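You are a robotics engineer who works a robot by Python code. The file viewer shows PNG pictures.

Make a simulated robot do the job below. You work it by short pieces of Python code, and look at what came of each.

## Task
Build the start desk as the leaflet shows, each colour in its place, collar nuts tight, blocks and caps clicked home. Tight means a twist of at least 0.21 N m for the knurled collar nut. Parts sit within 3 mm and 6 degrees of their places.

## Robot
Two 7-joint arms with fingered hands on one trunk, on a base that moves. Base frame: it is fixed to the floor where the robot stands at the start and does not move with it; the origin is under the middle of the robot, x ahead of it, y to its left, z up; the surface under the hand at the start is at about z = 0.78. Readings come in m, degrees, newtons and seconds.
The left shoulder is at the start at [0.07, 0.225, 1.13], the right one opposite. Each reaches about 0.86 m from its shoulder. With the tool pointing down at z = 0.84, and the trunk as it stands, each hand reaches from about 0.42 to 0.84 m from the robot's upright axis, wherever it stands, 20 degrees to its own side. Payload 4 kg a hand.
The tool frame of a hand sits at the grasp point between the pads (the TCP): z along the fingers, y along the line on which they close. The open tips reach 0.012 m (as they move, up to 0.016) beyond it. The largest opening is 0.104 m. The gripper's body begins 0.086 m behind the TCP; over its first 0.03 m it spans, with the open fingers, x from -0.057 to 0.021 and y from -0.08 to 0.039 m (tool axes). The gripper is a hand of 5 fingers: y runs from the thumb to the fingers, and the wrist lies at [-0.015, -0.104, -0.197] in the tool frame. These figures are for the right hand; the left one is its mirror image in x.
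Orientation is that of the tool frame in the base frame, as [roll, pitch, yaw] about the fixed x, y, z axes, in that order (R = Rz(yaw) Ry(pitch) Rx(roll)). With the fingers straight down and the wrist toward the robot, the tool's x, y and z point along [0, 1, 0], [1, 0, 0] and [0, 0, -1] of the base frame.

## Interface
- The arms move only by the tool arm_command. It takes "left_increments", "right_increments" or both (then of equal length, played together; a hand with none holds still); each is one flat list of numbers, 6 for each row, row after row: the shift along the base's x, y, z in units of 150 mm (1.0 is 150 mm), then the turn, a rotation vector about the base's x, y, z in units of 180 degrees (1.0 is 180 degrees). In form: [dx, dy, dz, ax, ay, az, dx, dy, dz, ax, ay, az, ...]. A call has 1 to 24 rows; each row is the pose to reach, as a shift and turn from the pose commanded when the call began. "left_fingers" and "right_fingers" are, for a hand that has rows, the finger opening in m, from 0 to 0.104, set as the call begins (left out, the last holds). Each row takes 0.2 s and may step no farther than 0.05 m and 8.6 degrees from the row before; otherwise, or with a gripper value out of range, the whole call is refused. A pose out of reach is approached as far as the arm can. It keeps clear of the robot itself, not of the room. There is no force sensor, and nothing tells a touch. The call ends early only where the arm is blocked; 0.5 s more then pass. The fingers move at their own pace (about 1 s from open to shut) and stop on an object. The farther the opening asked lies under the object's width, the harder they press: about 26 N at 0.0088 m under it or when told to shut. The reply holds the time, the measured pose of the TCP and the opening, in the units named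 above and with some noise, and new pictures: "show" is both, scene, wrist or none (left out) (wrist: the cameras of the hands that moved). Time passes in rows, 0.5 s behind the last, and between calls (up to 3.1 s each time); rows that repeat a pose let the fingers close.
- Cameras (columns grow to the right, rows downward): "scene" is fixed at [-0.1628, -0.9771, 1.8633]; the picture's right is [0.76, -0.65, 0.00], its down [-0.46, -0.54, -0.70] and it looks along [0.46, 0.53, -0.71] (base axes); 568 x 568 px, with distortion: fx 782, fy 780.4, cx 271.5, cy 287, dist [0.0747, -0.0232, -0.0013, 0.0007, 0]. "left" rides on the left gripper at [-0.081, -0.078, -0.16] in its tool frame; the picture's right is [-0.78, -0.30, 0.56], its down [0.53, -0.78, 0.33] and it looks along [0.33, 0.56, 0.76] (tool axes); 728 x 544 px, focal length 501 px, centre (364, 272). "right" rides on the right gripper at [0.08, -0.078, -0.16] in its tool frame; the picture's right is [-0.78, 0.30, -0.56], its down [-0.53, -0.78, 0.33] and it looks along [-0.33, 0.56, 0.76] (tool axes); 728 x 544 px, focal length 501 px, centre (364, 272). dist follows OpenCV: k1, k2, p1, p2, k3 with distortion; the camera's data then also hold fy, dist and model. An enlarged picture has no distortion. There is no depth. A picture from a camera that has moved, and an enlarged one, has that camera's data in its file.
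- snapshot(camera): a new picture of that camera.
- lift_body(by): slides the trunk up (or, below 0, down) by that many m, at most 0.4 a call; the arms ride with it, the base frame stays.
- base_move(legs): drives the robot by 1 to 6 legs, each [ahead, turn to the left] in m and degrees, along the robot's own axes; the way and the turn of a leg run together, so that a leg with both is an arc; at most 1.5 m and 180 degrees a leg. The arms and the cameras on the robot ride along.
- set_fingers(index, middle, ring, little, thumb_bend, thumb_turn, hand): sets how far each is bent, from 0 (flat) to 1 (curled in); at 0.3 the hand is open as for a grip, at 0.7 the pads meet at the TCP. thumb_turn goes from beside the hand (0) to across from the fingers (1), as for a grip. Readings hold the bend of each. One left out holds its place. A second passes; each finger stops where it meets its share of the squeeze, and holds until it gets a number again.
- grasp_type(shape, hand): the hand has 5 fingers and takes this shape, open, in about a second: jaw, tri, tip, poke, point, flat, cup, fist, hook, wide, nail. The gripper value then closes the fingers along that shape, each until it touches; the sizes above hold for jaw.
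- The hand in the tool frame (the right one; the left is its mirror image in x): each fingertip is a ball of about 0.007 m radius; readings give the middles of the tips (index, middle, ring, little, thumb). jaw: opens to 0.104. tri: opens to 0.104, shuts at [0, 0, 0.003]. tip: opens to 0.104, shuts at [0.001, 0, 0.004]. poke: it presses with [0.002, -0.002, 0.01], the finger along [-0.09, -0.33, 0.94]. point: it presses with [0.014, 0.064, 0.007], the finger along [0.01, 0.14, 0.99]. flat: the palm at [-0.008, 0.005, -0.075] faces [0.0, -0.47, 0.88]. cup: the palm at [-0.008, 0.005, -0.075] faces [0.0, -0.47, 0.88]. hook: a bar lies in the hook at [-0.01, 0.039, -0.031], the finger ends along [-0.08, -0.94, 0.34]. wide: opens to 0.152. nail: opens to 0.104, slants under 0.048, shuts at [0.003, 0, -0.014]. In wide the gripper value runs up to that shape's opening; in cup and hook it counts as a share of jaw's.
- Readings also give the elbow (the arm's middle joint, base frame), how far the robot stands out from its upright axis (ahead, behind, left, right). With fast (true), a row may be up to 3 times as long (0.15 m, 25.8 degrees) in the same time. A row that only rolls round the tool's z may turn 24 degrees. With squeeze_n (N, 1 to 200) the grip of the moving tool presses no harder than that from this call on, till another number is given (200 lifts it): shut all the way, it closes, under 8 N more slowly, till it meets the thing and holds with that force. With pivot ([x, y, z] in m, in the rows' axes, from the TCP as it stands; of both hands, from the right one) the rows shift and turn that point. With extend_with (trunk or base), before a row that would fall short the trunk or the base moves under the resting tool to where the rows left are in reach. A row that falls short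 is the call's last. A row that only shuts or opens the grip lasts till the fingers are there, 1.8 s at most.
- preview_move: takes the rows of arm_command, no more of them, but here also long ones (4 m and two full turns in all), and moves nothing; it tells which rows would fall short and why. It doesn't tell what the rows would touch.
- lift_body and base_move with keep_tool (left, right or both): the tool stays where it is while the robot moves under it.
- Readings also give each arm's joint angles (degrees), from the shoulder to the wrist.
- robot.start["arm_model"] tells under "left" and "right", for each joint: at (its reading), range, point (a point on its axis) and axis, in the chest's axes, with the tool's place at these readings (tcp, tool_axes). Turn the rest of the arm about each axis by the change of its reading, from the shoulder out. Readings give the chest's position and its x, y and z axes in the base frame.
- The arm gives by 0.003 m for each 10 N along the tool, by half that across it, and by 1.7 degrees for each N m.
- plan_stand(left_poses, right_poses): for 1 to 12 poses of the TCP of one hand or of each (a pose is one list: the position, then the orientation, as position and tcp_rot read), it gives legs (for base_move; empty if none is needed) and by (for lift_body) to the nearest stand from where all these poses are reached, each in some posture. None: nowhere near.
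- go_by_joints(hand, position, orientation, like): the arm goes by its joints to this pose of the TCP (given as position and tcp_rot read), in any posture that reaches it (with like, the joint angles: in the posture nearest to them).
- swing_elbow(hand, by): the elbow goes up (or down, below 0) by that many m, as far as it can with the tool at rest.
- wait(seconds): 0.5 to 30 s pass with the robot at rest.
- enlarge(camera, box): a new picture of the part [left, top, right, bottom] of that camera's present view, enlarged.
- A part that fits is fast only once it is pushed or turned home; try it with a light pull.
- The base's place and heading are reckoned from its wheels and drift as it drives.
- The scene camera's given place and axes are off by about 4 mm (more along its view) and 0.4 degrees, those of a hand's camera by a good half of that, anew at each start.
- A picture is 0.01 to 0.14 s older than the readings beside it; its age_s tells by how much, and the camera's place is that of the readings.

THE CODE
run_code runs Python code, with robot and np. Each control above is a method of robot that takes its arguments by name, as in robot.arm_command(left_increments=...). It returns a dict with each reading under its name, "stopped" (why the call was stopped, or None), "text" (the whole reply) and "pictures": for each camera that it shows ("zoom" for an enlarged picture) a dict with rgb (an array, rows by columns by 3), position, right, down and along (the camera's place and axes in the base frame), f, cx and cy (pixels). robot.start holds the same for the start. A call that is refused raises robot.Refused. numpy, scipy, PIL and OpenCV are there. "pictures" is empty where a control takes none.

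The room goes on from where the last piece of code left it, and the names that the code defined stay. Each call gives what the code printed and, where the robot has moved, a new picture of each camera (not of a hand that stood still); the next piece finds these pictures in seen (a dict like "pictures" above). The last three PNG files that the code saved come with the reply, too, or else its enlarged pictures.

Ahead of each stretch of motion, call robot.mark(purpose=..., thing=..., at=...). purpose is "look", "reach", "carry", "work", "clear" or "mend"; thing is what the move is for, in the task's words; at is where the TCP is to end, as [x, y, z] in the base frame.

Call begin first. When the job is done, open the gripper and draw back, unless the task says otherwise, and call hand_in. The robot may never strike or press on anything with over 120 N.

Request:
begin()

```text
The code runs in /workdir/runs/start0.
t: 0.0
left_position: [0.6114, -0.0163, 1.0802]
left_tcp_rot: [-179.9, -0.1, 89.9]
left_opening: 0.1034
left_shape: jaw
left_bend: [0.3, 0.3, 0.3, 0.3, 0.3, 0.97]
left_fingertips: [[-0.006, 0.0573, 0.003], [0.0114, 0.0588, 0.0043], [0.0282, 0.0599, -0.0001], [0.0429, 0.0573, -0.0185], [-0.0003, -0.0589, 0.0025]]
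left_joint angles: [80.7, 2.0, -48.2, 81.0, 34.2, -108.9, 50.5]
left_elbow: [0.3979, 0.2215, 1.0895]
right_position: [0.4146, -0.4256, 1.0509]
right_tcp_rot: [-180.0, 0.0, 89.9]
right_opening: 0.1035
right_shape: jaw
right_bend: [0.3, 0.3, 0.3, 0.3, 0.3, 0.97]
right_fingertips: [[0.0067, 0.0582, 0.0032], [-0.0111, 0.0586, 0.0034], [-0.0281, 0.059, 0.0008], [-0.0429, 0.0569, -0.0195], [0.0003, -0.0587, 0.002]]
right_joint angles: [34.5, 114.1, -24.9, 122.4, 98.3, -54.9, 24.9]
right_elbow: [0.0145, -0.5298, 1.2462]
trunk travel left (down, up): [-0.625, 0.315]
robot x, y, heading: [-0.0009, 0.0001, 0.2]
stands out: [0.686, 0.27, 0.308, 0.605]
chest position: [-0.0007, 0.0007, 1.1301]
chest axes: [[1.0, 0.0, -0.0002], [0.0, 1.0, 0.0002], [0.0002, -0.0002, 1.0]]
at 0 s; pictures: scene, right, left
```

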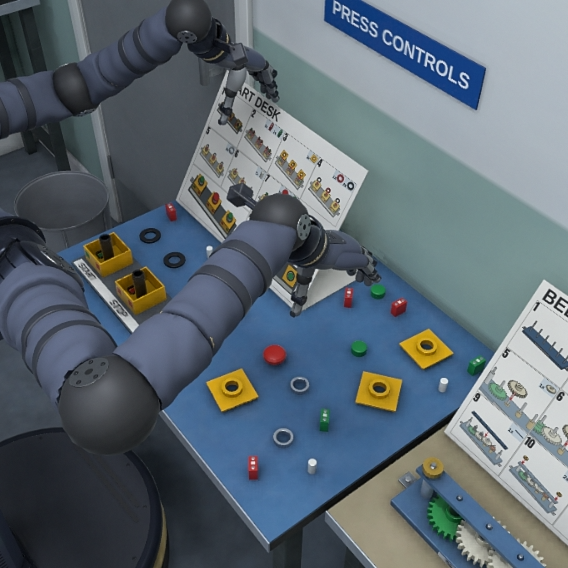

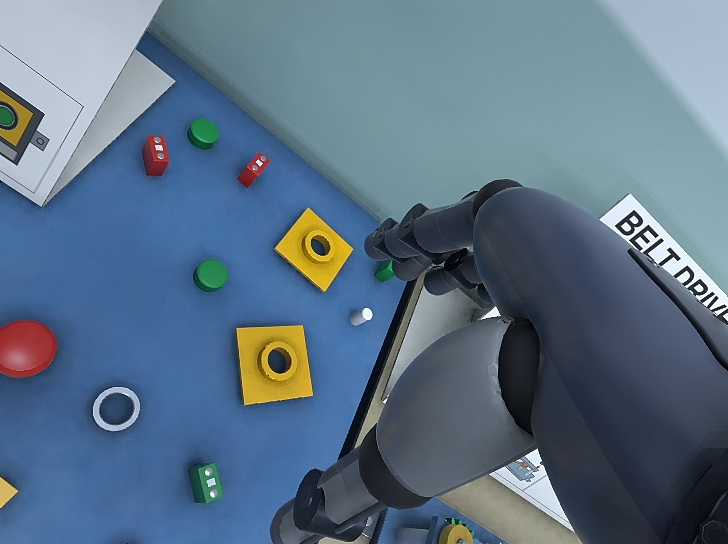

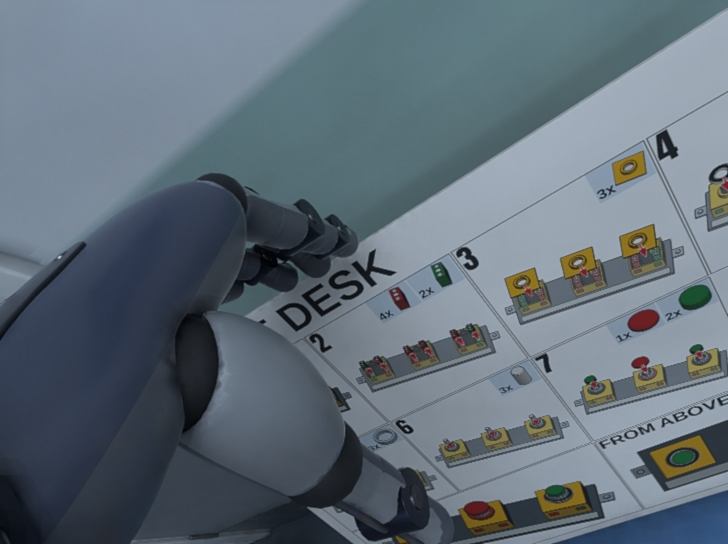

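```python
from PIL import Image
import cv2, os
def save(p,name):
    Image.fromarray(p['rgb']).save(name)
r=robot.enlarge(camera='scene',box=[170,60,380,270]); save(r['pictures']['zoom'],'a.png'); print(r['text']); print(r['pictures']['zoom'].keys(), r['pictures']['zoom']['rgb'].shape)
r=robot.enlarge(camera='left',box=[340,230,580,430]); save(r['pictures']['zoom'],'b.png')
r=robot.enlarge(camera='scene',box=[60,190,240,370]); save(r['pictures']['zoom'],'c.png')
print(robot.start.keys())
for k,v in robot.start['pictures'].items():
    print(k,{a:b for a,b in v.items() if a!='rgb'})
print(robot.start['arm_model'])
```

```text
2.71 times; it has an f, cx and cy of its own
dict_keys(['position', 'right', 'down', 'along', 'f', 'cx', 'cy', 'age_s', 'rgb']) (568, 568, 3)
dict_keys(['stopped', 'text', 't', 'left_position', 'left_tcp_rot', 'left_opening', 'left_shape', 'left_bend', 'left_fingertips', 'left_joint angles', 'left_elbow', 'right_position', 'right_tcp_rot', 'right_opening', 'right_shape', 'right_bend', 'right_fingertips', 'right_joint angles', 'right_elbow', 'trunk travel left (down, up)', 'robot x, y, heading', 'stands out', 'chest position', 'chest axes', 'pictures', 'arm_model'])
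scene {'position': array([-0.1628, -0.9771,  1.8633]), 'right': array([ 0.7569, -0.6535,  0.    ]), 'down': array([-0.4645, -0.538 , -0.7034]), 'along': array([ 0.4597,  0.5324, -0.7108]), 'f': 782.0, 'cx': 271.5, 'cy': 287.0, 'fy': 780.4, 'dist': array([ 0.0747, -0.0232, -0.0013,  0.0007,  0.    ]), 'model': 'radial', 'age_s': 0.092}
right {'position': array([ 0.3364, -0.3453,  1.2116]), 'right': array([ 0.2959, -0.7759,  0.557 ]), 'down': array([-0.777 , -0.5347, -0.3322]), 'along': array([ 0.5557, -0.3345, -0.7612]), 'f': 501.1, 'cx': 364.0, 'cy': 272.0, 'age_s': 0.02}
left {'position': array([ 0.5348, -0.0979,  1.2388]), 'right': array([-0.2952, -0.7758, -0.5577]), 'down': array([-0.778 ,  0.534 , -0.3309]), 'along': array([ 0.5545,  0.3363, -0.7613]), 'f': 501.1, 'cx': 364.0, 'cy': 272.0, 'age_s': 0.03}
{'left': {'at': [80.69, 2.04, -48.2, 81.03, 34.23, -108.91, 50.54], 'range': [[-66.0, 170.0], [-23.0, 147.0], [-147.0, 147.0], [2.0, 144.0], [-164.0, 164.0], [-115.0, 115.0], [-172.0, 172.0]], 'point': [[0.0698, 0.1552, 0.0], [0.0698, 0.2252, 0.0], [0.1675, 0.2287, -0.016], [0.398, 0.2221, -0.0402], [0.4454, 0.1527, 0.0161], [0.5057, -0.0013, 0.1469], [0.5388, -0.0012, 0.103]], 'axis': [[0.0, -1.0, 0.0002], [0.1616, 0.0002, 0.9868], [-0.9862, -0.0356, 0.1616], [-0.097, -0.6662, -0.7394], [-0.2861, 0.7302, -0.6204], [-0.6165, -0.636, -0.4642], [-0.6013, -0.0004, 0.799]], 'slides': [False, False, False, False, False, False, False], 'tcp': [0.61, -0.0162, -0.0504], 'tool_axes': [[-0.0007, 1.0, 0.0], [1.0, 0.0007, -0.0007], [-0.0007, 0.0, -1.0]]}, 'right': {'at': [34.55, 114.06, -24.85, 122.41, 98.26, -54.91, 24.94], 'range': [[-66.0, 170.0], [-23.0, 147.0], [-147.0, 147.0], [2.0, 144.0], [-164.0, 164.0], [-115.0, 115.0], [-172.0, 172.0]], 'point': [[0.0698, -0.1548, 0.0001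], [0.0698, -0.2248, 0.0001], [0.0469, -0.3152, 0.0334], [0.0128, -0.5295, 0.1149], [0.1124, -0.5126, 0.1215], [0.3102, -0.4399, 0.1189], [0.3433, -0.4399, 0.075]], 'axis': [[0.0, -1.0, 0.0002], [-0.8236, -0.0001, -0.5672], [-0.2312, -0.9131, 0.3359], [-0.1239, 0.3701, 0.9207], [0.9386, 0.3447, -0.0123], [0.3364, -0.9069, 0.2537], [0.602, -0.0001, -0.7985]], 'slides': [False, False, False, False, False, False, False], 'tcp': [0.4147, -0.4249, -0.0783], 'tool_axes': [[0.0004, 1.0, 0.0002], [1.0, -0.0004, 0.0002], [0.0002, 0.0002, -1.0]]}}
at 0 s; pictures: a.png, b.png, c.png
```

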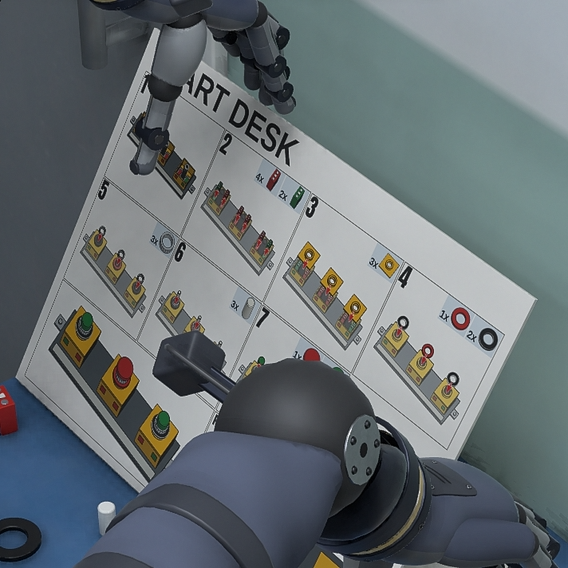

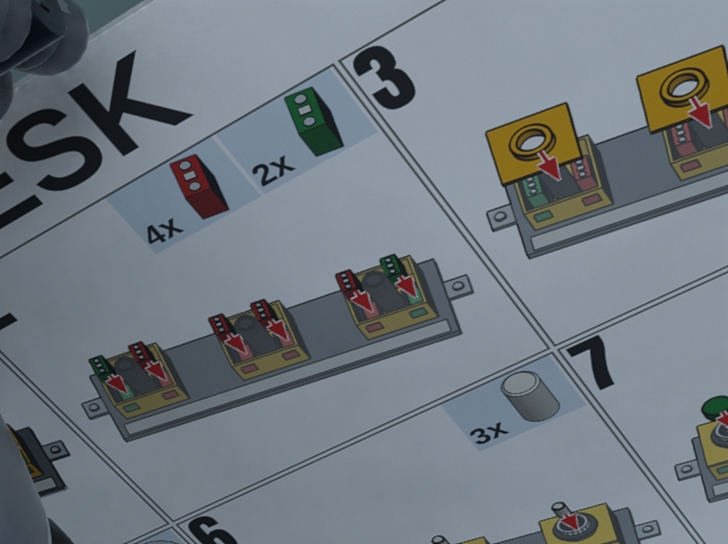

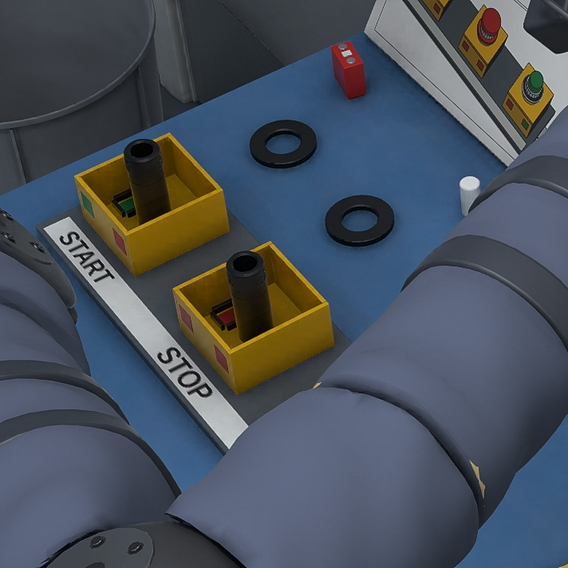

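```python
r=robot.enlarge(camera='left',box=[480,120,728,340]); save(r['pictures']['zoom'],'a.png')
r=robot.enlarge(camera='left',box=[420,330,728,544]); save(r['pictures']['zoom'],'b.png')
r=robot.enlarge(camera='scene',box=[180,120,290,230]); save(r['pictures']['zoom'],'c.png')
```

```text
at 0 s; pictures: a.png, b.png, c.png
```

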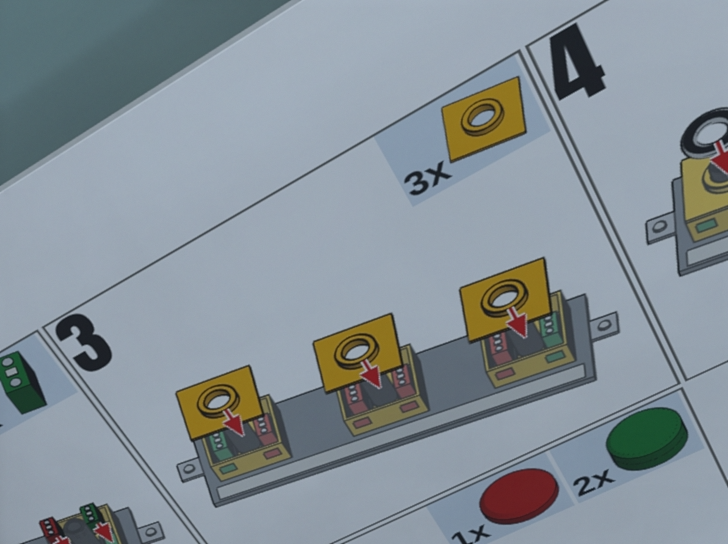

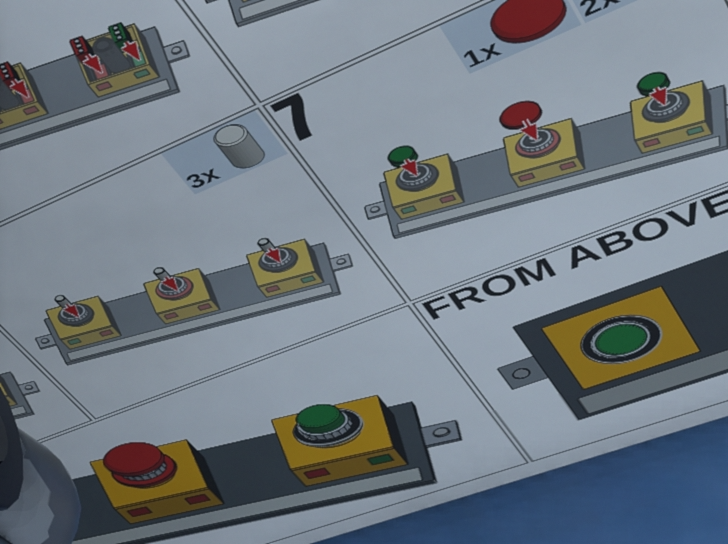

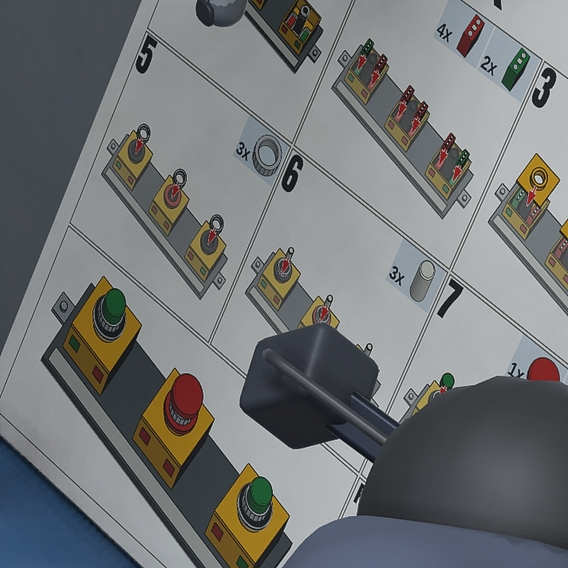

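```python
r=robot.enlarge(camera='right',box=[120,100,360,300]); save(r['pictures']['zoom'],'a.png')
r=robot.enlarge(camera='right',box=[60,300,380,540]); save(r['pictures']['zoom'],'b.png')
r=robot.enlarge(camera='scene',box=[190,260,490,500]); save(r['pictures']['zoom'],'c.png')
```

```text
at 0 s; pictures: a.png, b.png, c.png
```

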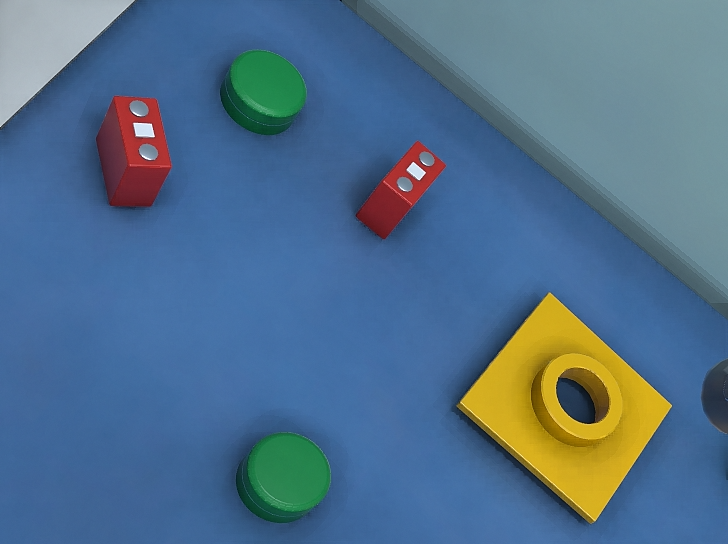

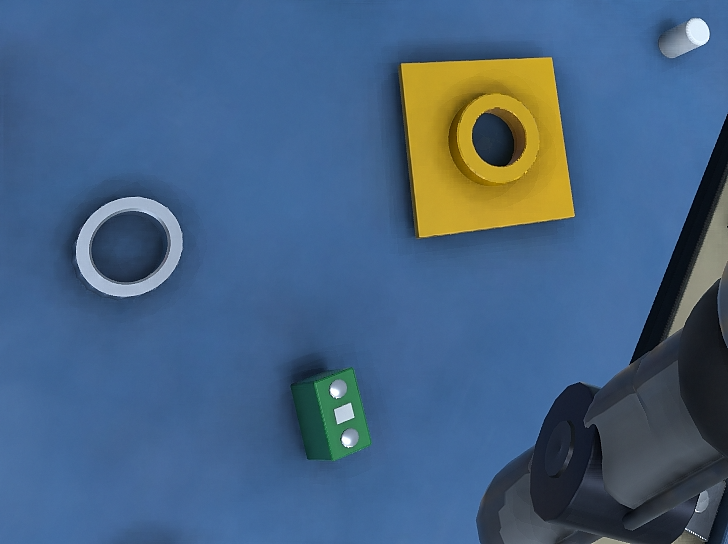

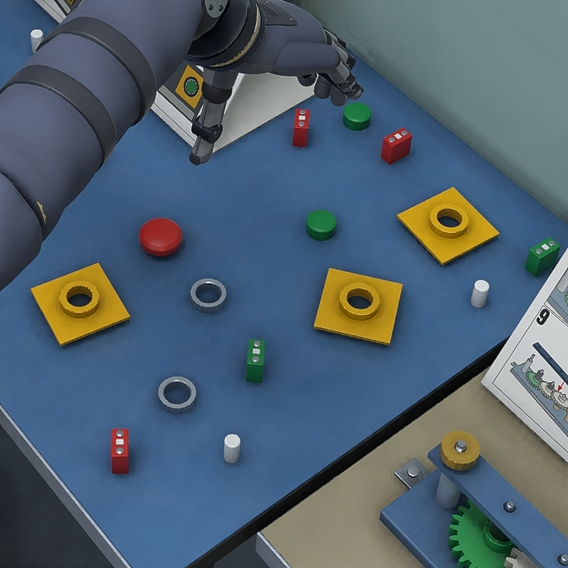

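```python
from scipy.spatial.transform import Rotation as Rot
def ray(p,u,v):
    fy=p.get('fy',p['f'])
    if 'dist' in p and p['dist'] is not None:
        K=np.array([[p['f'],0,p['cx']],[0,fy,p['cy']],[0,0,1.]])
        x,y=cv2.undistortPoints(np.array([[[u,v]]],float),K,np.array(p['dist'],float))[0,0]
    else:
        x,y=(u-p['cx'])/p['f'],(v-p['cy'])/fy
    d=np.array(p['right'])*x+np.array(p['down'])*y+np.array(p['along'])
    return np.array(p['position']),d/np.linalg.norm(d)
def onz(p,u,v,z):
    o,d=ray(p,u,v); return o+d*(z-o[2])/d[2]
def proj(p,X):
    X=np.atleast_2d(X)-np.array(p['position'])
    c=np.stack([X@p['right'],X@p['down'],X@p['along']],1)
    fy=p.get('fy',p['f'])
    if 'dist' in p and p['dist'] is not None:
        K=np.array([[p['f'],0,p['cx']],[0,fy,p['cy']],[0,0,1.]])
        return cv2.projectPoints(c,np.zeros(3),np.zeros(3),K,np.array(p['dist'],float))[0][:,0]
    return np.stack([p['f']*c[:,0]/c[:,2]+p['cx'],fy*c[:,1]/c[:,2]+p['cy']],1)
def tri(*obs):
    A=np.zeros((3,3));b=np.zeros(3);R=[]
    for p,u,v in obs:
        o,d=ray(p,u,v);M=np.eye(3)-np.outer(d,d);A+=M;b+=M@o;R.append((o,M))
    X=np.linalg.solve(A,b)
    return X,[np.linalg.norm(M@(X-o)) for o,M in R]
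def zoom(cam,box,name=None):
    p=robot.enlarge(camera=cam,box=[int(b) for b in box])['pictures']['zoom']
    if name: save(p,name)
    return p
np.set_printoptions(precision=4,suppress=True,linewidth=160)
S0=robot.start['pictures']['scene'];R0=robot.start['pictures']['right'];L0=robot.start['pictures']['left']
zs=zoom('scene',[190,260,490,500]); za=zoom('right',[120,100,360,300]); zb=zoom('right',[60,300,380,540])
for n,o in dict(lidA_c1=[(zs,454,187),(za,549,293)],lidA_c2=[(zs,499,231),(za,671,405)],lidA_c3=[(zs,443,263),(za,592,520)],lidA_c4=[(zs,398,217),(za,458,405)],
  lidB1=[(zs,330,268),(zb,401,64)],lidB2=[(zs,403,284),(zb,552,57)],lidB3=[(zs,390,343),(zb,575,215)],lidB4=[(zs,314,327),(zb,419,236)],
  red1=[(zs,302,119),(za,144,130)],red2=[(zs,398,137),(za,416,171)],gcap1=[(zs,357,113),(za,268,84)],gcap2=[(zs,321,221),(za,287,470)],
  nut=[(zs,209,292),(zb,131,246)],green=[(zs,256,351),(zb,344,413)],pin=[(zs,481,286),(zb,697,31)]).items():
    print(n,*tri(*o))
zc=zoom('scene',[60,190,240,370])
print('post1',onz(zc,142,150,0.85),'post2',onz(zc,245,262,0.85))
for u,v in [(75,176),(170,133),(222,189),(128,237),(174,288),(271,242),(329,303),(231,353)]: print(onz(zc,u,v,0.82))
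print(onz(zc,283,143,.783),onz(zc,359,219,.783),onz(zc,346,54,.81),onz(zc,469,183,.805))
```

```text
lidA_c1 [ 0.6776 -0.4429  0.7878] [np.float64(0.0026835993366607293), np.float64(0.0026835993366608616)]
lidA_c2 [ 0.6649 -0.5085  0.7907] [np.float64(0.003024777210219838), np.float64(0.0030247772102200924)]
lidA_c3 [ 0.5995 -0.4978  0.7873] [np.float64(0.002415965243190499), np.float64(0.002415965243190714)]
lidA_c4 [ 0.6104 -0.4321  0.7859] [np.float64(0.002326768684765852), np.float64(0.002326768684765979)]
lidB1 [ 0.5153 -0.4345  0.7896] [np.float64(0.002370386243594651), np.float64(0.0023703862435946535)]
lidB2 [ 0.5524 -0.491   0.7895] [np.float64(0.0022235564952274986), np.float64(0.002223556495227373)]
lidB3 [ 0.4957 -0.5277  0.7896] [np.float64(0.0019543915292153614), np.float64(0.001954391529215448)]
lidB4 [ 0.4587 -0.4711  0.7882] [np.float64(0.0015890890669618303), np.float64(0.0015890890669616438)]
red1 [ 0.6182 -0.2939  0.8072] [np.float64(0.0016480674200740552), np.float64(0.0016480674200741448)]
red2 [ 0.6715 -0.3732  0.8074] [np.float64(0.0018582767078093691), np.float64(0.0018582767078093147)]
gcap1 [ 0.6779 -0.3139  0.7908] [np.float64(0.0019924406830268476), np.float64(0.0019924406830267374)]
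gcap2 [ 0.548  -0.3907  0.7919] [np.float64(0.0020428282462248413), np.float64(0.0020428282462250195)]
nut [ 0.4122 -0.3829  0.7918] [np.float64(0.00210036152516157), np.float64(0.002100361525161638)]
green [ 0.3902 -0.4668  0.8107] [np.float64(0.001696814962300669), np.float64(0.0016968149623005852)]
pin [ 0.5942 -0.5449  0.8041] [np.float64(0.0018372848108188298), np.float64(0.0018372848108189129)]
post1 [0.3366 0.0952 0.85  ] post2 [ 0.329 -0.029  0.85 ]
[0.3062 0.1335 0.82  ]
[0.3737 0.1292 0.82  ]
[0.3694 0.063  0.82  ]
[0.3016 0.0642 0.82  ]
[0.2987 0.0083 0.82  ]
[0.3654 0.0033 0.82  ]
[ 0.3617 -0.0629  0.82  ]
[ 0.2945 -0.0592  0.82  ]
[0.4437 0.1112 0.783 ] [0.4387 0.019  0.783 ] [0.5116 0.1307 0.81  ] [ 0.499  -0.0198  0.805 ]
at 0 s; pictures: 012_zoom.png, 013_zoom.png, 014_zoom.png
```

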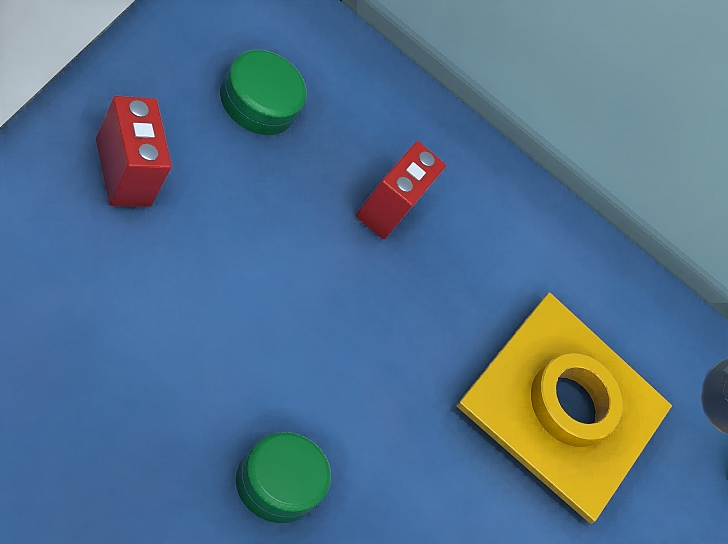

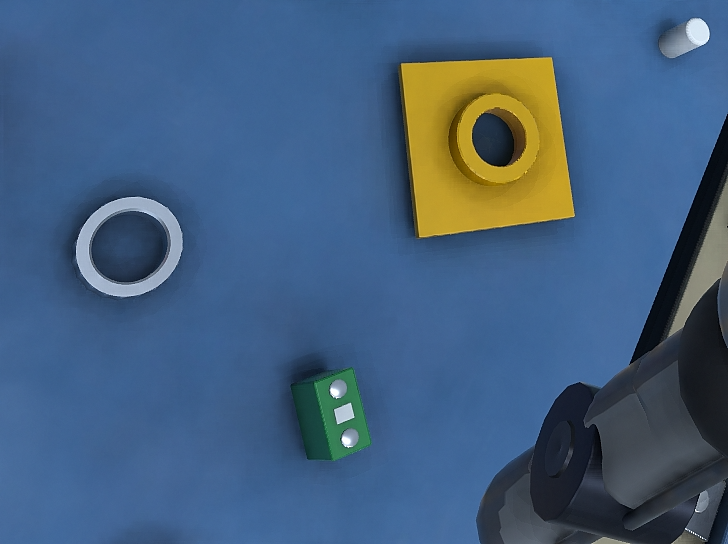

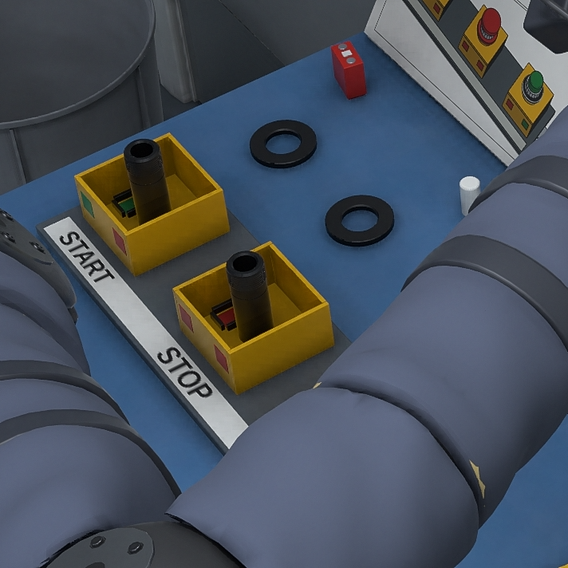

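```python
z1=zoom('scene',[75,220,175,320],'a.png'); z2=zoom('left',[520,465,620,540],'b.png'); z3=zoom('scene',[295,150,365,220],'c.png')
```

```text
at 0 s; pictures: a.png, b.png, c.png
```

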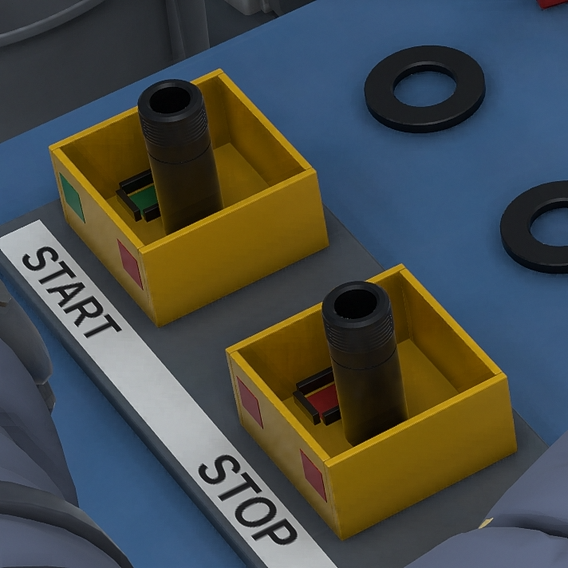

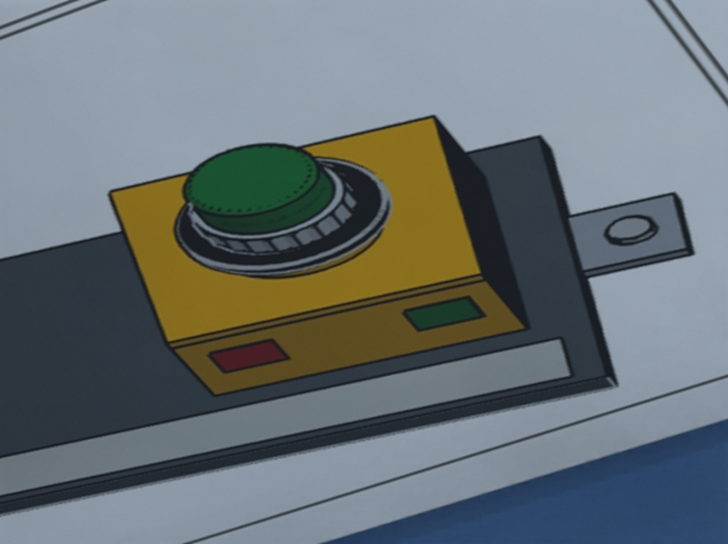

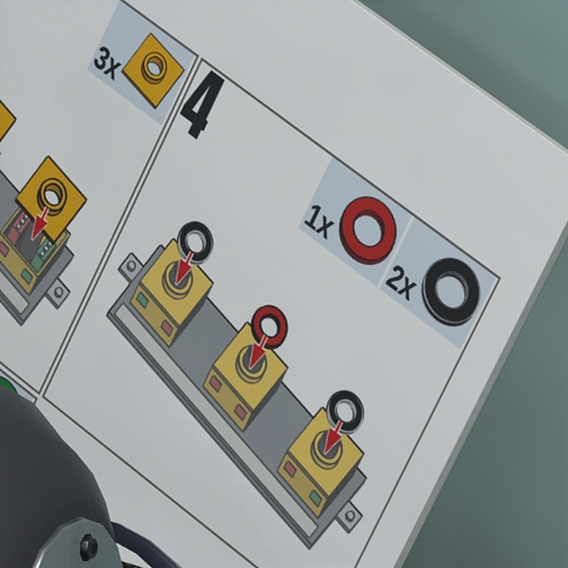

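```python
from scipy.optimize import least_squares
AM=robot.start['arm_model']
def fk(hand,q,chest=np.array([0,0,1.13])):
    m=AM[hand];T=np.eye(4);pts=[]
    for i in range(7):
        a=np.array(m['axis'][i]);a=a/np.linalg.norm(a);p=np.array(m['point'][i])
        pts.append(T[:3,:3]@p+T[:3,3]+chest)
        R=Rot.from_rotvec(a*np.radians(q[i]-m['at'][i])).as_matrix()
        M=np.eye(4);M[:3,:3]=R;M[:3,3]=p-R@p;T=T@M
    return T[:3,:3]@np.array(m['tcp'])+T[:3,3]+chest, T[:3,:3]@np.array(m['tool_axes']).T, np.array(pts)
def Rdown(yaw,tx=0,ty=0):
    # yaw: turn about base z from the nominal hand; ty: roll about the pinch axis (tool y); tx: about tool x
    return Rot.from_euler('z',yaw,degrees=True).as_matrix()@np.array([[0,1,0],[1,0,0],[0,0,-1.]])@Rot.from_euler('YX',[ty,tx],degrees=True).as_matrix()
def rpy(R): return Rot.from_matrix(R).as_euler('xyz',degrees=True)
def Rof(r): return Rot.from_euler('xyz',r,degrees=True).as_matrix()
def pose(p,R): return [float(v) for v in p]+[float(v) for v in rpy(R)]
for name,p in dict(H1=[.335,.097,.82],H2=[.33,-.028,.82],H3=[.325,-.153,.82],Gb=[.68,-.58,.8],Rc=[.67,-.373,.8],Rd=[.27,-.46,.8]).items():
    for yaw in [-30,0,30,60,90]:
        print(name,yaw,robot.plan_stand(right_poses=[pose(p,Rdown(yaw))])['text'][:150].replace('\n',' | '))
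```

```text
H1 -30 legs: [] | by: 0.0
H1 0 legs: [] | by: 0.0
H1 30 legs: [] | by: 0.0
H1 60 legs: [] | by: 0.0
H1 90 legs: [] | by: 0.0
H2 -30 legs: [] | by: 0.0
H2 0 legs: [] | by: 0.0
H2 30 legs: [] | by: 0.0
H2 60 legs: [] | by: 0.0
H2 90 legs: [] | by: 0.0
H3 -30 legs: [] | by: 0.1
H3 0 legs: [] | by: 0.1
H3 30 legs: [] | by: 0.1
H3 60 legs: [] | by: 0.0
H3 90 legs: [] | by: 0.0
Gb -30 legs: [[0.0, -45.0], [0.1061, 0.0], [0.0, 45.0]] | by: 0.0
Gb 0 legs: [[0.0, -63.4], [0.1677, 0.0], [0.0, 63.4]] | by: 0.0
Gb 30 legs: [[0.0, -45.0], [0.2121, 0.0], [0.0, 45.0]] | by: 0.0
Gb 60 legs: [[0.0, -56.3], [0.2704, 0.0], [0.0, 56.3]] | by: 0.0
Gb 90 legs: [[0.0, -33.7], [0.2704, 0.0], [0.0, 33.7]] | by: 0.0
Rc -30 legs: [] | by: -0.1
Rc 0 legs: [[0.0, 15.0]] | by: 0.0
Rc 30 legs: [[0.0, -45.0], [0.1061, 0.0], [0.0, 45.0]] | by: 0.0
Rc 60 legs: [[0.0, -63.4], [0.1677, 0.0], [0.0, 63.4]] | by: 0.0
Rc 90 legs: [[0.0, -45.0], [0.2121, 0.0], [0.0, 45.0]] | by: 0.0
Rd -30 legs: [] | by: 0.0
Rd 0 legs: [] | by: 0.0
Rd 30 legs: [] | by: 0.0
Rd 60 legs: [] | by: 0.0
Rd 90 legs: [] | by: 0.0
at 0 s; pictures: scene
```

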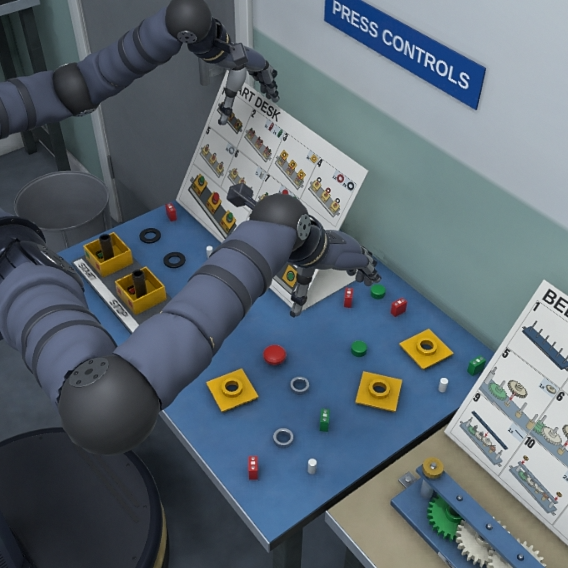

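```python
zg=zoom('scene',[455,340,505,390],'a.png'); zd=zoom('scene',[228,440,278,490],'b.png'); zra=zoom('scene',[146,186,196,236],'c.png')
```

```text
at 0 s; pictures: a.png, b.png, c.png
```

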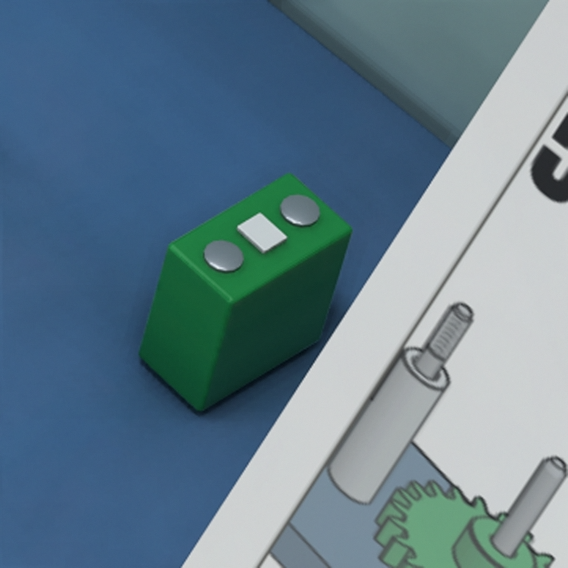

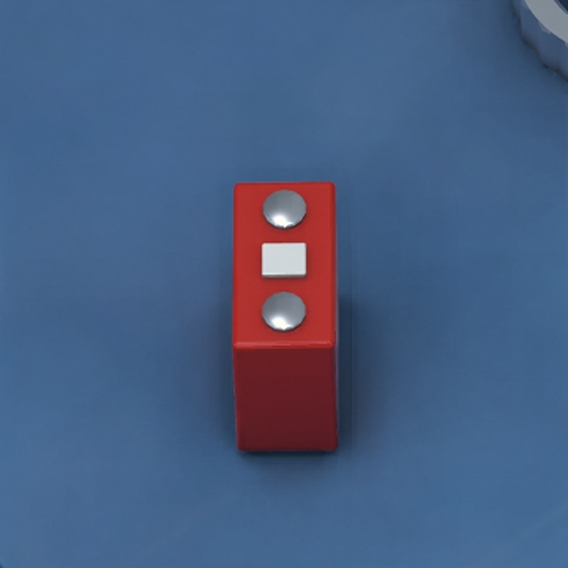

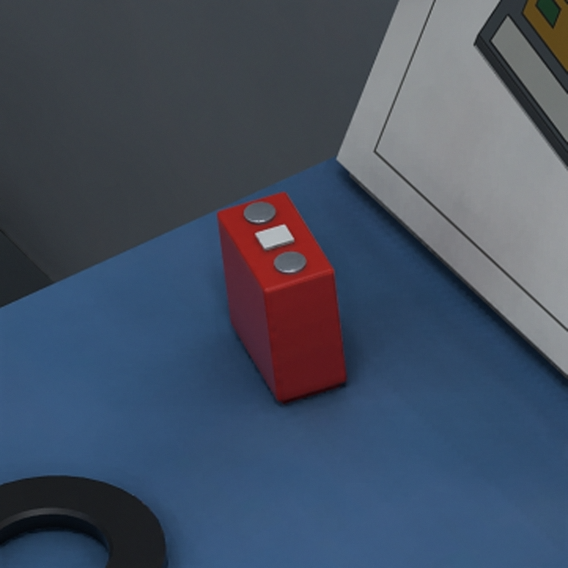

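```python
def rect(p,pts,z):
    P=np.array([onz(p,u,v,z) for u,v in pts]);c=P.mean(0)
    e=[P[(i+1)%4]-P[i] for i in range(4)]
    a=(e[0]-e[2])/2;b=(e[1]-e[3])/2
    if np.linalg.norm(a)<np.linalg.norm(b):a,b=b,a
    ang=(np.degrees(np.arctan2(a[1],a[0]))+90)%180-90
    angb=(np.degrees(np.arctan2(b[1],b[0]))+180)%180-90
    return c,round(np.linalg.norm(a),4),round(np.linalg.norm(b),4),round(ang,1),round(angb,1)
zt=0.808
print('Gb',rect(zg,[(170,245),(290,174),(353,229),(231,303)],zt))
print('Rd',rect(zd,[(234,183),(335,182),(336,345),(233,347)],zt))
print('Ra',rect(zra,[(218,212),(285,192),(334,270),(266,291)],zt))
print('Rb',rect(za,[(114,97),(157,99),(172,166),(127,165)],zt))
print('Rc',rect(za,[(418,141),(446,164),(413,205),(383,181)],zt))
print('Ga',rect(zb,[(314,381),(353,368),(371,445),(331,459)],zt))
def height(p,top,bot,zb=0.78):
    B=onz(p,*bot,zb);o,d=ray(p,*top);t=((B-o)[:2]@d[:2])/(d[:2]@d[:2]);return (o+t*d)[2]-zb
print('block h',height(zg,(231,303),(200,411)),height(zra,(266,291),(280,403)),height(zd,(336,345),(337,450)))
print('housing h',height(z1,(139,252),(158,326),.79),height(z1,(324,456),(341,540),.79),height(z1,(507,376),(517,452),.79))
print('leaflet base corners',onz(zra,338,158,.78),onz(S0,303,307,.78),onz(R0,42,207,.78),onz(R0,175,82,.78))
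print('table corners',onz(S0,268,545,.78),onz(R0,148,32,.78),onz(R0,418,262,.78))
print('leaflet top corners', tri((S0,368,171),(L0,728,10)))
def ik(hand,p,R,q0=None,cz=1.13,w=1e-3):
    m=AM[hand];lo,hi=np.array(m['range']).T
    q0=np.array(m['at'] if q0 is None else q0,float)
    def f(q):
        pp,RR,_=fk(hand,q,np.array([0,0,cz]))
        return np.r_[(pp-p)*100,Rot.from_matrix(RR@R.T).as_rotvec()*20,(q-q0)*w]
    s=least_squares(f,np.clip(q0,lo+3.1,hi-3.1),bounds=(lo+3,hi-3))
    pp,RR,pts=fk(hand,s.x,np.array([0,0,cz]))
    return s.x,np.linalg.norm(pp-p),np.degrees(Rot.from_matrix(RR@R.T).magnitude()),pts
for cz in [1.13,1.05,0.98]:
  for name,p,yaw in [('Gb',[.68,-.57,.8],-12),('Rc',[.6715,-.373,.8],-10),('Rb',[.618,-.294,.8],40),('H3',[.325,-.153,.82],0),('H2',[.33,-.028,.82],0),('H1',[.335,.097,.82],0)]:
    q,e,ea,pts=ik('right',np.array(p),Rdown(yaw),cz=cz);print(cz,name,q.round(0),round(e,4),round(ea,1),pts[3],pts[5])
```

```text
Gb (array([ 0.6717, -0.5558,  0.808 ]), np.float64(0.0255), np.float64(0.0134), np.float64(-6.8), np.float64(-7.0))
Rd (array([ 0.2468, -0.4591,  0.808 ]), np.float64(0.0257), np.float64(0.0139), np.float64(50.1), np.float64(50.2))
Ra (array([0.5131, 0.132 , 0.808 ]), np.float64(0.0254), np.float64(0.0134), np.float64(75.1), np.float64(75.6))
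Rb (array([ 0.6148, -0.294 ,  0.808 ]), np.float64(0.0248), np.float64(0.0139), np.float64(39.9), np.float64(41.7))
Rc (array([ 0.6678, -0.3733,  0.808 ]), np.float64(0.0252), np.float64(0.0131), np.float64(-5.8), np.float64(-4.6))
Ga (array([ 0.3888, -0.4663,  0.808 ]), np.float64(0.0252), np.float64(0.0134), np.float64(41.3), np.float64(39.2))
block h 0.026336954005766522 0.027142171688052885 0.026911186783681318
housing h 0.0354920722839005 0.04006891888731623 0.0361269609749042
leaflet base corners [0.5547 0.174  0.78  ] [ 0.5481 -0.2454  0.78  ] [ 0.5235 -0.2517  0.78  ] [ 0.7136 -0.2632  0.78  ]
table corners [ 0.1865 -0.5646  0.78  ] [ 0.7465 -0.2141  0.78  ] [ 0.7112 -0.5985  0.78  ]
leaflet top corners (array([ 0.7182, -0.2212,  0.9996]), [np.float64(0.002857568672864278), np.float64(0.0028575686728642452)])
1.13 Gb [ 62.  47. -51.  35.  69. -48.  -7.] 0.0 0.0 [ 0.2853 -0.4554  1.032 ] [ 0.5747 -0.5629  0.9972]
1.13 Rc [ 53.  47. -53.  75.  45. -60.  34.] 0.0 0.0 [ 0.2673 -0.4547  0.9981] [ 0.566  -0.3696  0.9972]
1.13 Rb [ 50.  50. -51.  80.  78. -57. -23.] 0.0 0.0 [ 0.2515 -0.4664  0.9963] [ 0.5476 -0.3726  0.9972]
1.13 H3 [ 66.  46. -96. 141.  32. -96.  95.] 0.0369 8.1 [ 0.2899 -0.4498  1.0292] [ 0.2755 -0.14    1.0117]
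1.13 H2 [   4.    4.  -52.  139.  -25. -112.   38.] 0.0 0.0 [ 0.1042 -0.2306  0.8014] [ 0.2255 -0.043   1.0172]
1.13 H1 [  10.  -13.  -63.  118.  -32. -112.   46.] 0.0 0.0 [ 0.1332 -0.1357  0.8182] [0.2305 0.082  1.0172]
1.05 Gb [ 68.  51. -50.  43.  66. -58.  -2.] 0.0 0.0 [ 0.2782 -0.4717  0.9804] [ 0.5747 -0.5629  0.9972]
1.05 Rc [ 61.  49. -52.  79.  49. -69.  33.] 0.0 0.0 [ 0.2741 -0.4645  0.9496] [ 0.566  -0.3696  0.9972]
1.05 Rb [ 57.  52. -49.  84.  80. -66. -18.] 0.0 0.0 [ 0.2589 -0.4745  0.9446] [ 0.5476 -0.3726  0.9972]
1.05 H3 [ 87.  45. -91. 141.  61. -97.  95.] 0.0429 13.0 [ 0.3182 -0.4425  1.0352] [ 0.3035 -0.1322  1.032 ]
1.05 H2 [  83.   17.  -93.  141.   51. -112.  117.] 0.0052 1.5 [ 0.3887 -0.3022  1.0106] [ 0.2317 -0.0343  1.0184]
1.05 H1 [  83.   -4.  -93.  122.   51. -112.  119.] 0.0 0.0 [ 0.3951 -0.1814  1.0104] [0.2306 0.082  1.0172]
0.98 Gb [ 76.  52. -51.  44.  64. -65.  -2.] 0.0 0.0 [ 0.2827 -0.4743  0.9391] [ 0.5747 -0.5629  0.9972]
0.98 Rc [ 69.  50. -52.  80.  52. -76.  32.] 0.0 0.0 [ 0.2842 -0.4661  0.9089] [ 0.566  -0.3696  0.9972]
0.98 Rb [ 65.  52. -48.  85.  82. -74. -16.] 0.0 0.0 [ 0.2707 -0.475   0.9006] [ 0.5476 -0.3726  0.9972]
0.98 H3 [  99.   46.  -83.  141.   79. -100.   93.] 0.0387 12.4 [ 0.311  -0.4474  1.0195] [ 0.2975 -0.1381  1.0447]
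0.98 H2 [-63. 144.  79. 141.  78. -76. 106.] 0.0381 11.8 [ 0.3196 -0.4028  1.1032] [ 0.2812 -0.1012  1.0397]
0.98 H1 [-63. 144.  77. 141.  69. -59. 111.] 0.0993 25.4 [ 0.3199 -0.403   1.1024] [ 0.2847 -0.1029  1.0302]
at 0 s; pictures: none, as the robot has not moved
```

```python
def plane(p,a,b):
    o,d1=ray(p,*a);_,d2=ray(p,*b);return o,np.cross(d1,d2)
def lineX(p1,a,b,p2,pts):
    o,n=plane(p1,a,b);out=[]
    for uv in pts:
        o2,d=ray(p2,*uv);out.append(o2+d*((o-o2)@n)/(d@n))
    return np.array(out)
save(S0,'s0.png');
im=S0['rgb'].astype(int)
for u in [300,400,500]:
    col=im[60:300,u].sum(1);g=np.diff(col);print(u,[(60+i,g[i]) for i in np.argsort(g)[:3]])
im=R0['rgb'].astype(int)
for u in [620,660,720]:
    col=im[0:170,u].sum(1);g=np.diff(col);print('R',u,[(i,g[i]) for i in np.argsort(g)[:3]])
print('neighbour leaflet top-left',tri((S0,545,280),(R0,630,194)), 'bottom left',onz(S0,445,432,.78))
zw=zoom('right',[340,170,500,330],'a.png')
```

```text
300 [(np.int64(201), np.int64(-176)), (np.int64(200), np.int64(-146)), (np.int64(169), np.int64(-143))]
400 [(np.int64(298), np.int64(-36)), (np.int64(277), np.int64(-28)), (np.int64(122), np.int64(-25))]
500 [(np.int64(186), np.int64(-26)), (np.int64(188), np.int64(-22)), (np.int64(184), np.int64(-18))]
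R 620 [(np.int64(18), np.int64(-12)), (np.int64(33), np.int64(-11)), (np.int64(31), np.int64(-7))]
R 660 [(np.int64(63), np.int64(-13)), (np.int64(82), np.int64(-11)), (np.int64(70), np.int64(-8))]
R 720 [(np.int64(154), np.int64(-13)), (np.int64(68), np.int64(-9)), (np.int64(134), np.int64(-9))]
neighbour leaflet top-left (array([ 0.6795, -0.6167,  1.0433]), [np.float64(0.001890802624516259), np.float64(0.0018908026245161938)]) bottom left [ 0.5339 -0.6049  0.78  ]
at 0 s; pictures: s0.png, a.png
```

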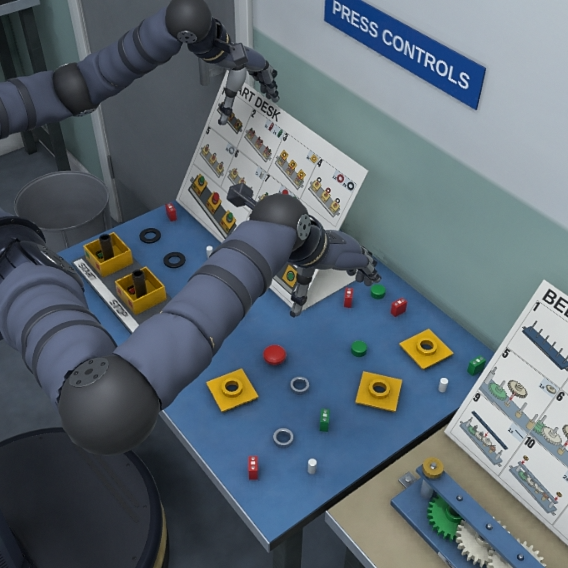

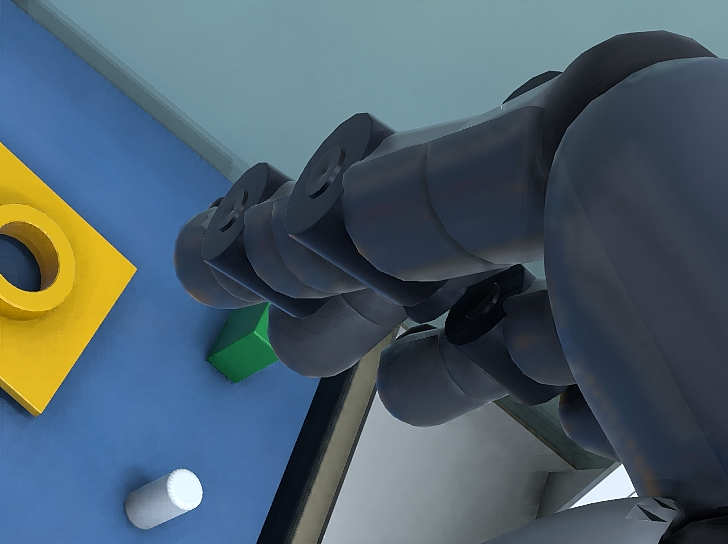

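```python
zz=zoom('right',[560,0,728,180],'a.png'); 
im=cv2.GaussianBlur(R0['rgb'].astype(float),(0,0),1.5)
pts=[]
for v in [5,40,80,120,150]:
    row=im[v,560:727].sum(1);g=np.diff(row);i=np.argmax(g);pts.append((560+i+.5,v))
print(pts)
im=cv2.GaussianBlur(S0['rgb'].astype(float),(0,0),1.)
sp=[]
for u,v0 in [(320,70),(400,122),(500,187),(550,220)]:
    col=im[v0-12:v0+12,u].sum(1);g=np.diff(col);i=np.argmin(g);sp.append((u,v0-12+i+.5))
print(sp)
print(lineX(S0,sp[0],sp[-1],R0,pts))
im=cv2.GaussianBlur(L0['rgb'].astype(float),(0,0),1.5)
print(lineX(S0,sp[0],sp[-1],L0,[(365,0),(130,190)]))
```

```text
[(np.float64(599.5), 5), (np.float64(634.5), 40), (np.float64(666.5), 80), (np.float64(696.5), 120), (np.float64(719.5), 150)]
[(320, np.float64(70.5)), (400, np.float64(122.5)), (500, np.float64(186.5)), (550, np.float64(217.5))]
[[ 0.7558 -0.502   1.0897]
 [ 0.7483 -0.5391  1.0941]
 [ 0.7464 -0.5829  1.0933]
 [ 0.7462 -0.6304  1.0909]
 [ 0.7455 -0.6687  1.0894]]
[[ 0.7763 -0.0868  1.0946]
 [ 0.7648  0.0736  1.1134]]
at 0 s; pictures: a.png
```

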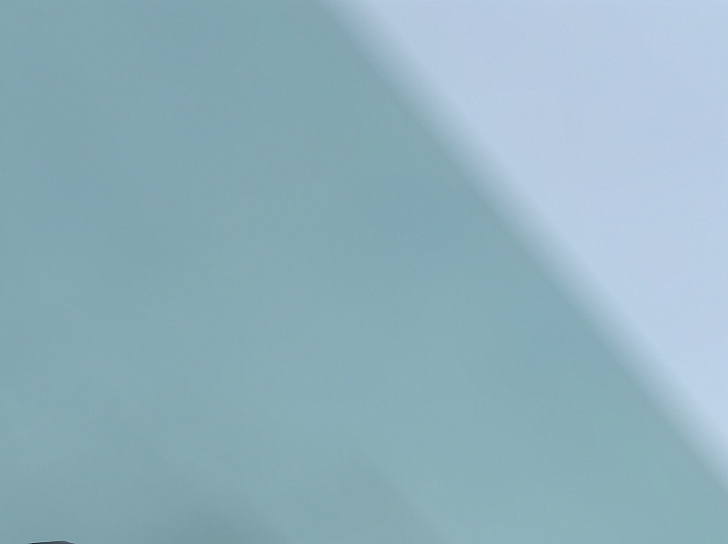

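```python
robot.mark(purpose='reach',thing='green block',at=[0.672,-0.556,0.802])
r=robot.grasp_type(shape='tip',hand='right'); print(r['text'])
zh=zoom('scene',[270,210,400,340],'a.png')
```

```text
t: 0.9
left_position: [0.6114, -0.0162, 1.0802]
left_tcp_rot: [-179.9, -0.1, 89.9]
left_opening: 0.1034
left_shape: jaw
left_bend: [0.3, 0.3, 0.3, 0.3, 0.3, 0.97]
left_fingertips: [[-0.006, 0.0573, 0.003], [0.0114, 0.0588, 0.0043], [0.0282, 0.0599, -0.0001], [0.0429, 0.0573, -0.0185], [-0.0003, -0.0589, 0.0025]]
left_joint angles: [80.7, 2.1, -48.2, 81.0, 34.2, -108.9, 50.5]
left_elbow: [0.3979, 0.2215, 1.0895]
right_position: [0.4145, -0.4256, 1.0509]
right_tcp_rot: [-180.0, 0.0, 89.9]
right_opening: 0.1033
right_shape: tip
right_bend: [0.31, 0.9, 0.92, 0.92, 0.3, 0.97]
right_fingertips: [[0.0005, 0.0581, 0.0029], [-0.0092, -0.0031, -0.043], [-0.0247, -0.0075, -0.0502], [-0.0365, -0.0099, -0.0548], [0.0003, -0.0587, 0.002]]
right_joint angles: [34.6, 114.1, -24.9, 122.4, 98.2, -54.9, 25.0]
right_elbow: [0.0145, -0.5298, 1.2462]
trunk travel left (down, up): [-0.625, 0.315]
robot x, y, heading: [-0.0009, 0.0001, 0.2]
stands out: [0.686, 0.27, 0.308, 0.605]
chest position: [-0.0008, 0.0007, 1.1301]
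chest axes: [[1.0, 0.0, -0.0001], [0.0, 1.0, 0.0002], [0.0001, -0.0002, 1.0]]
at 1 s; pictures: scene, a.png
```

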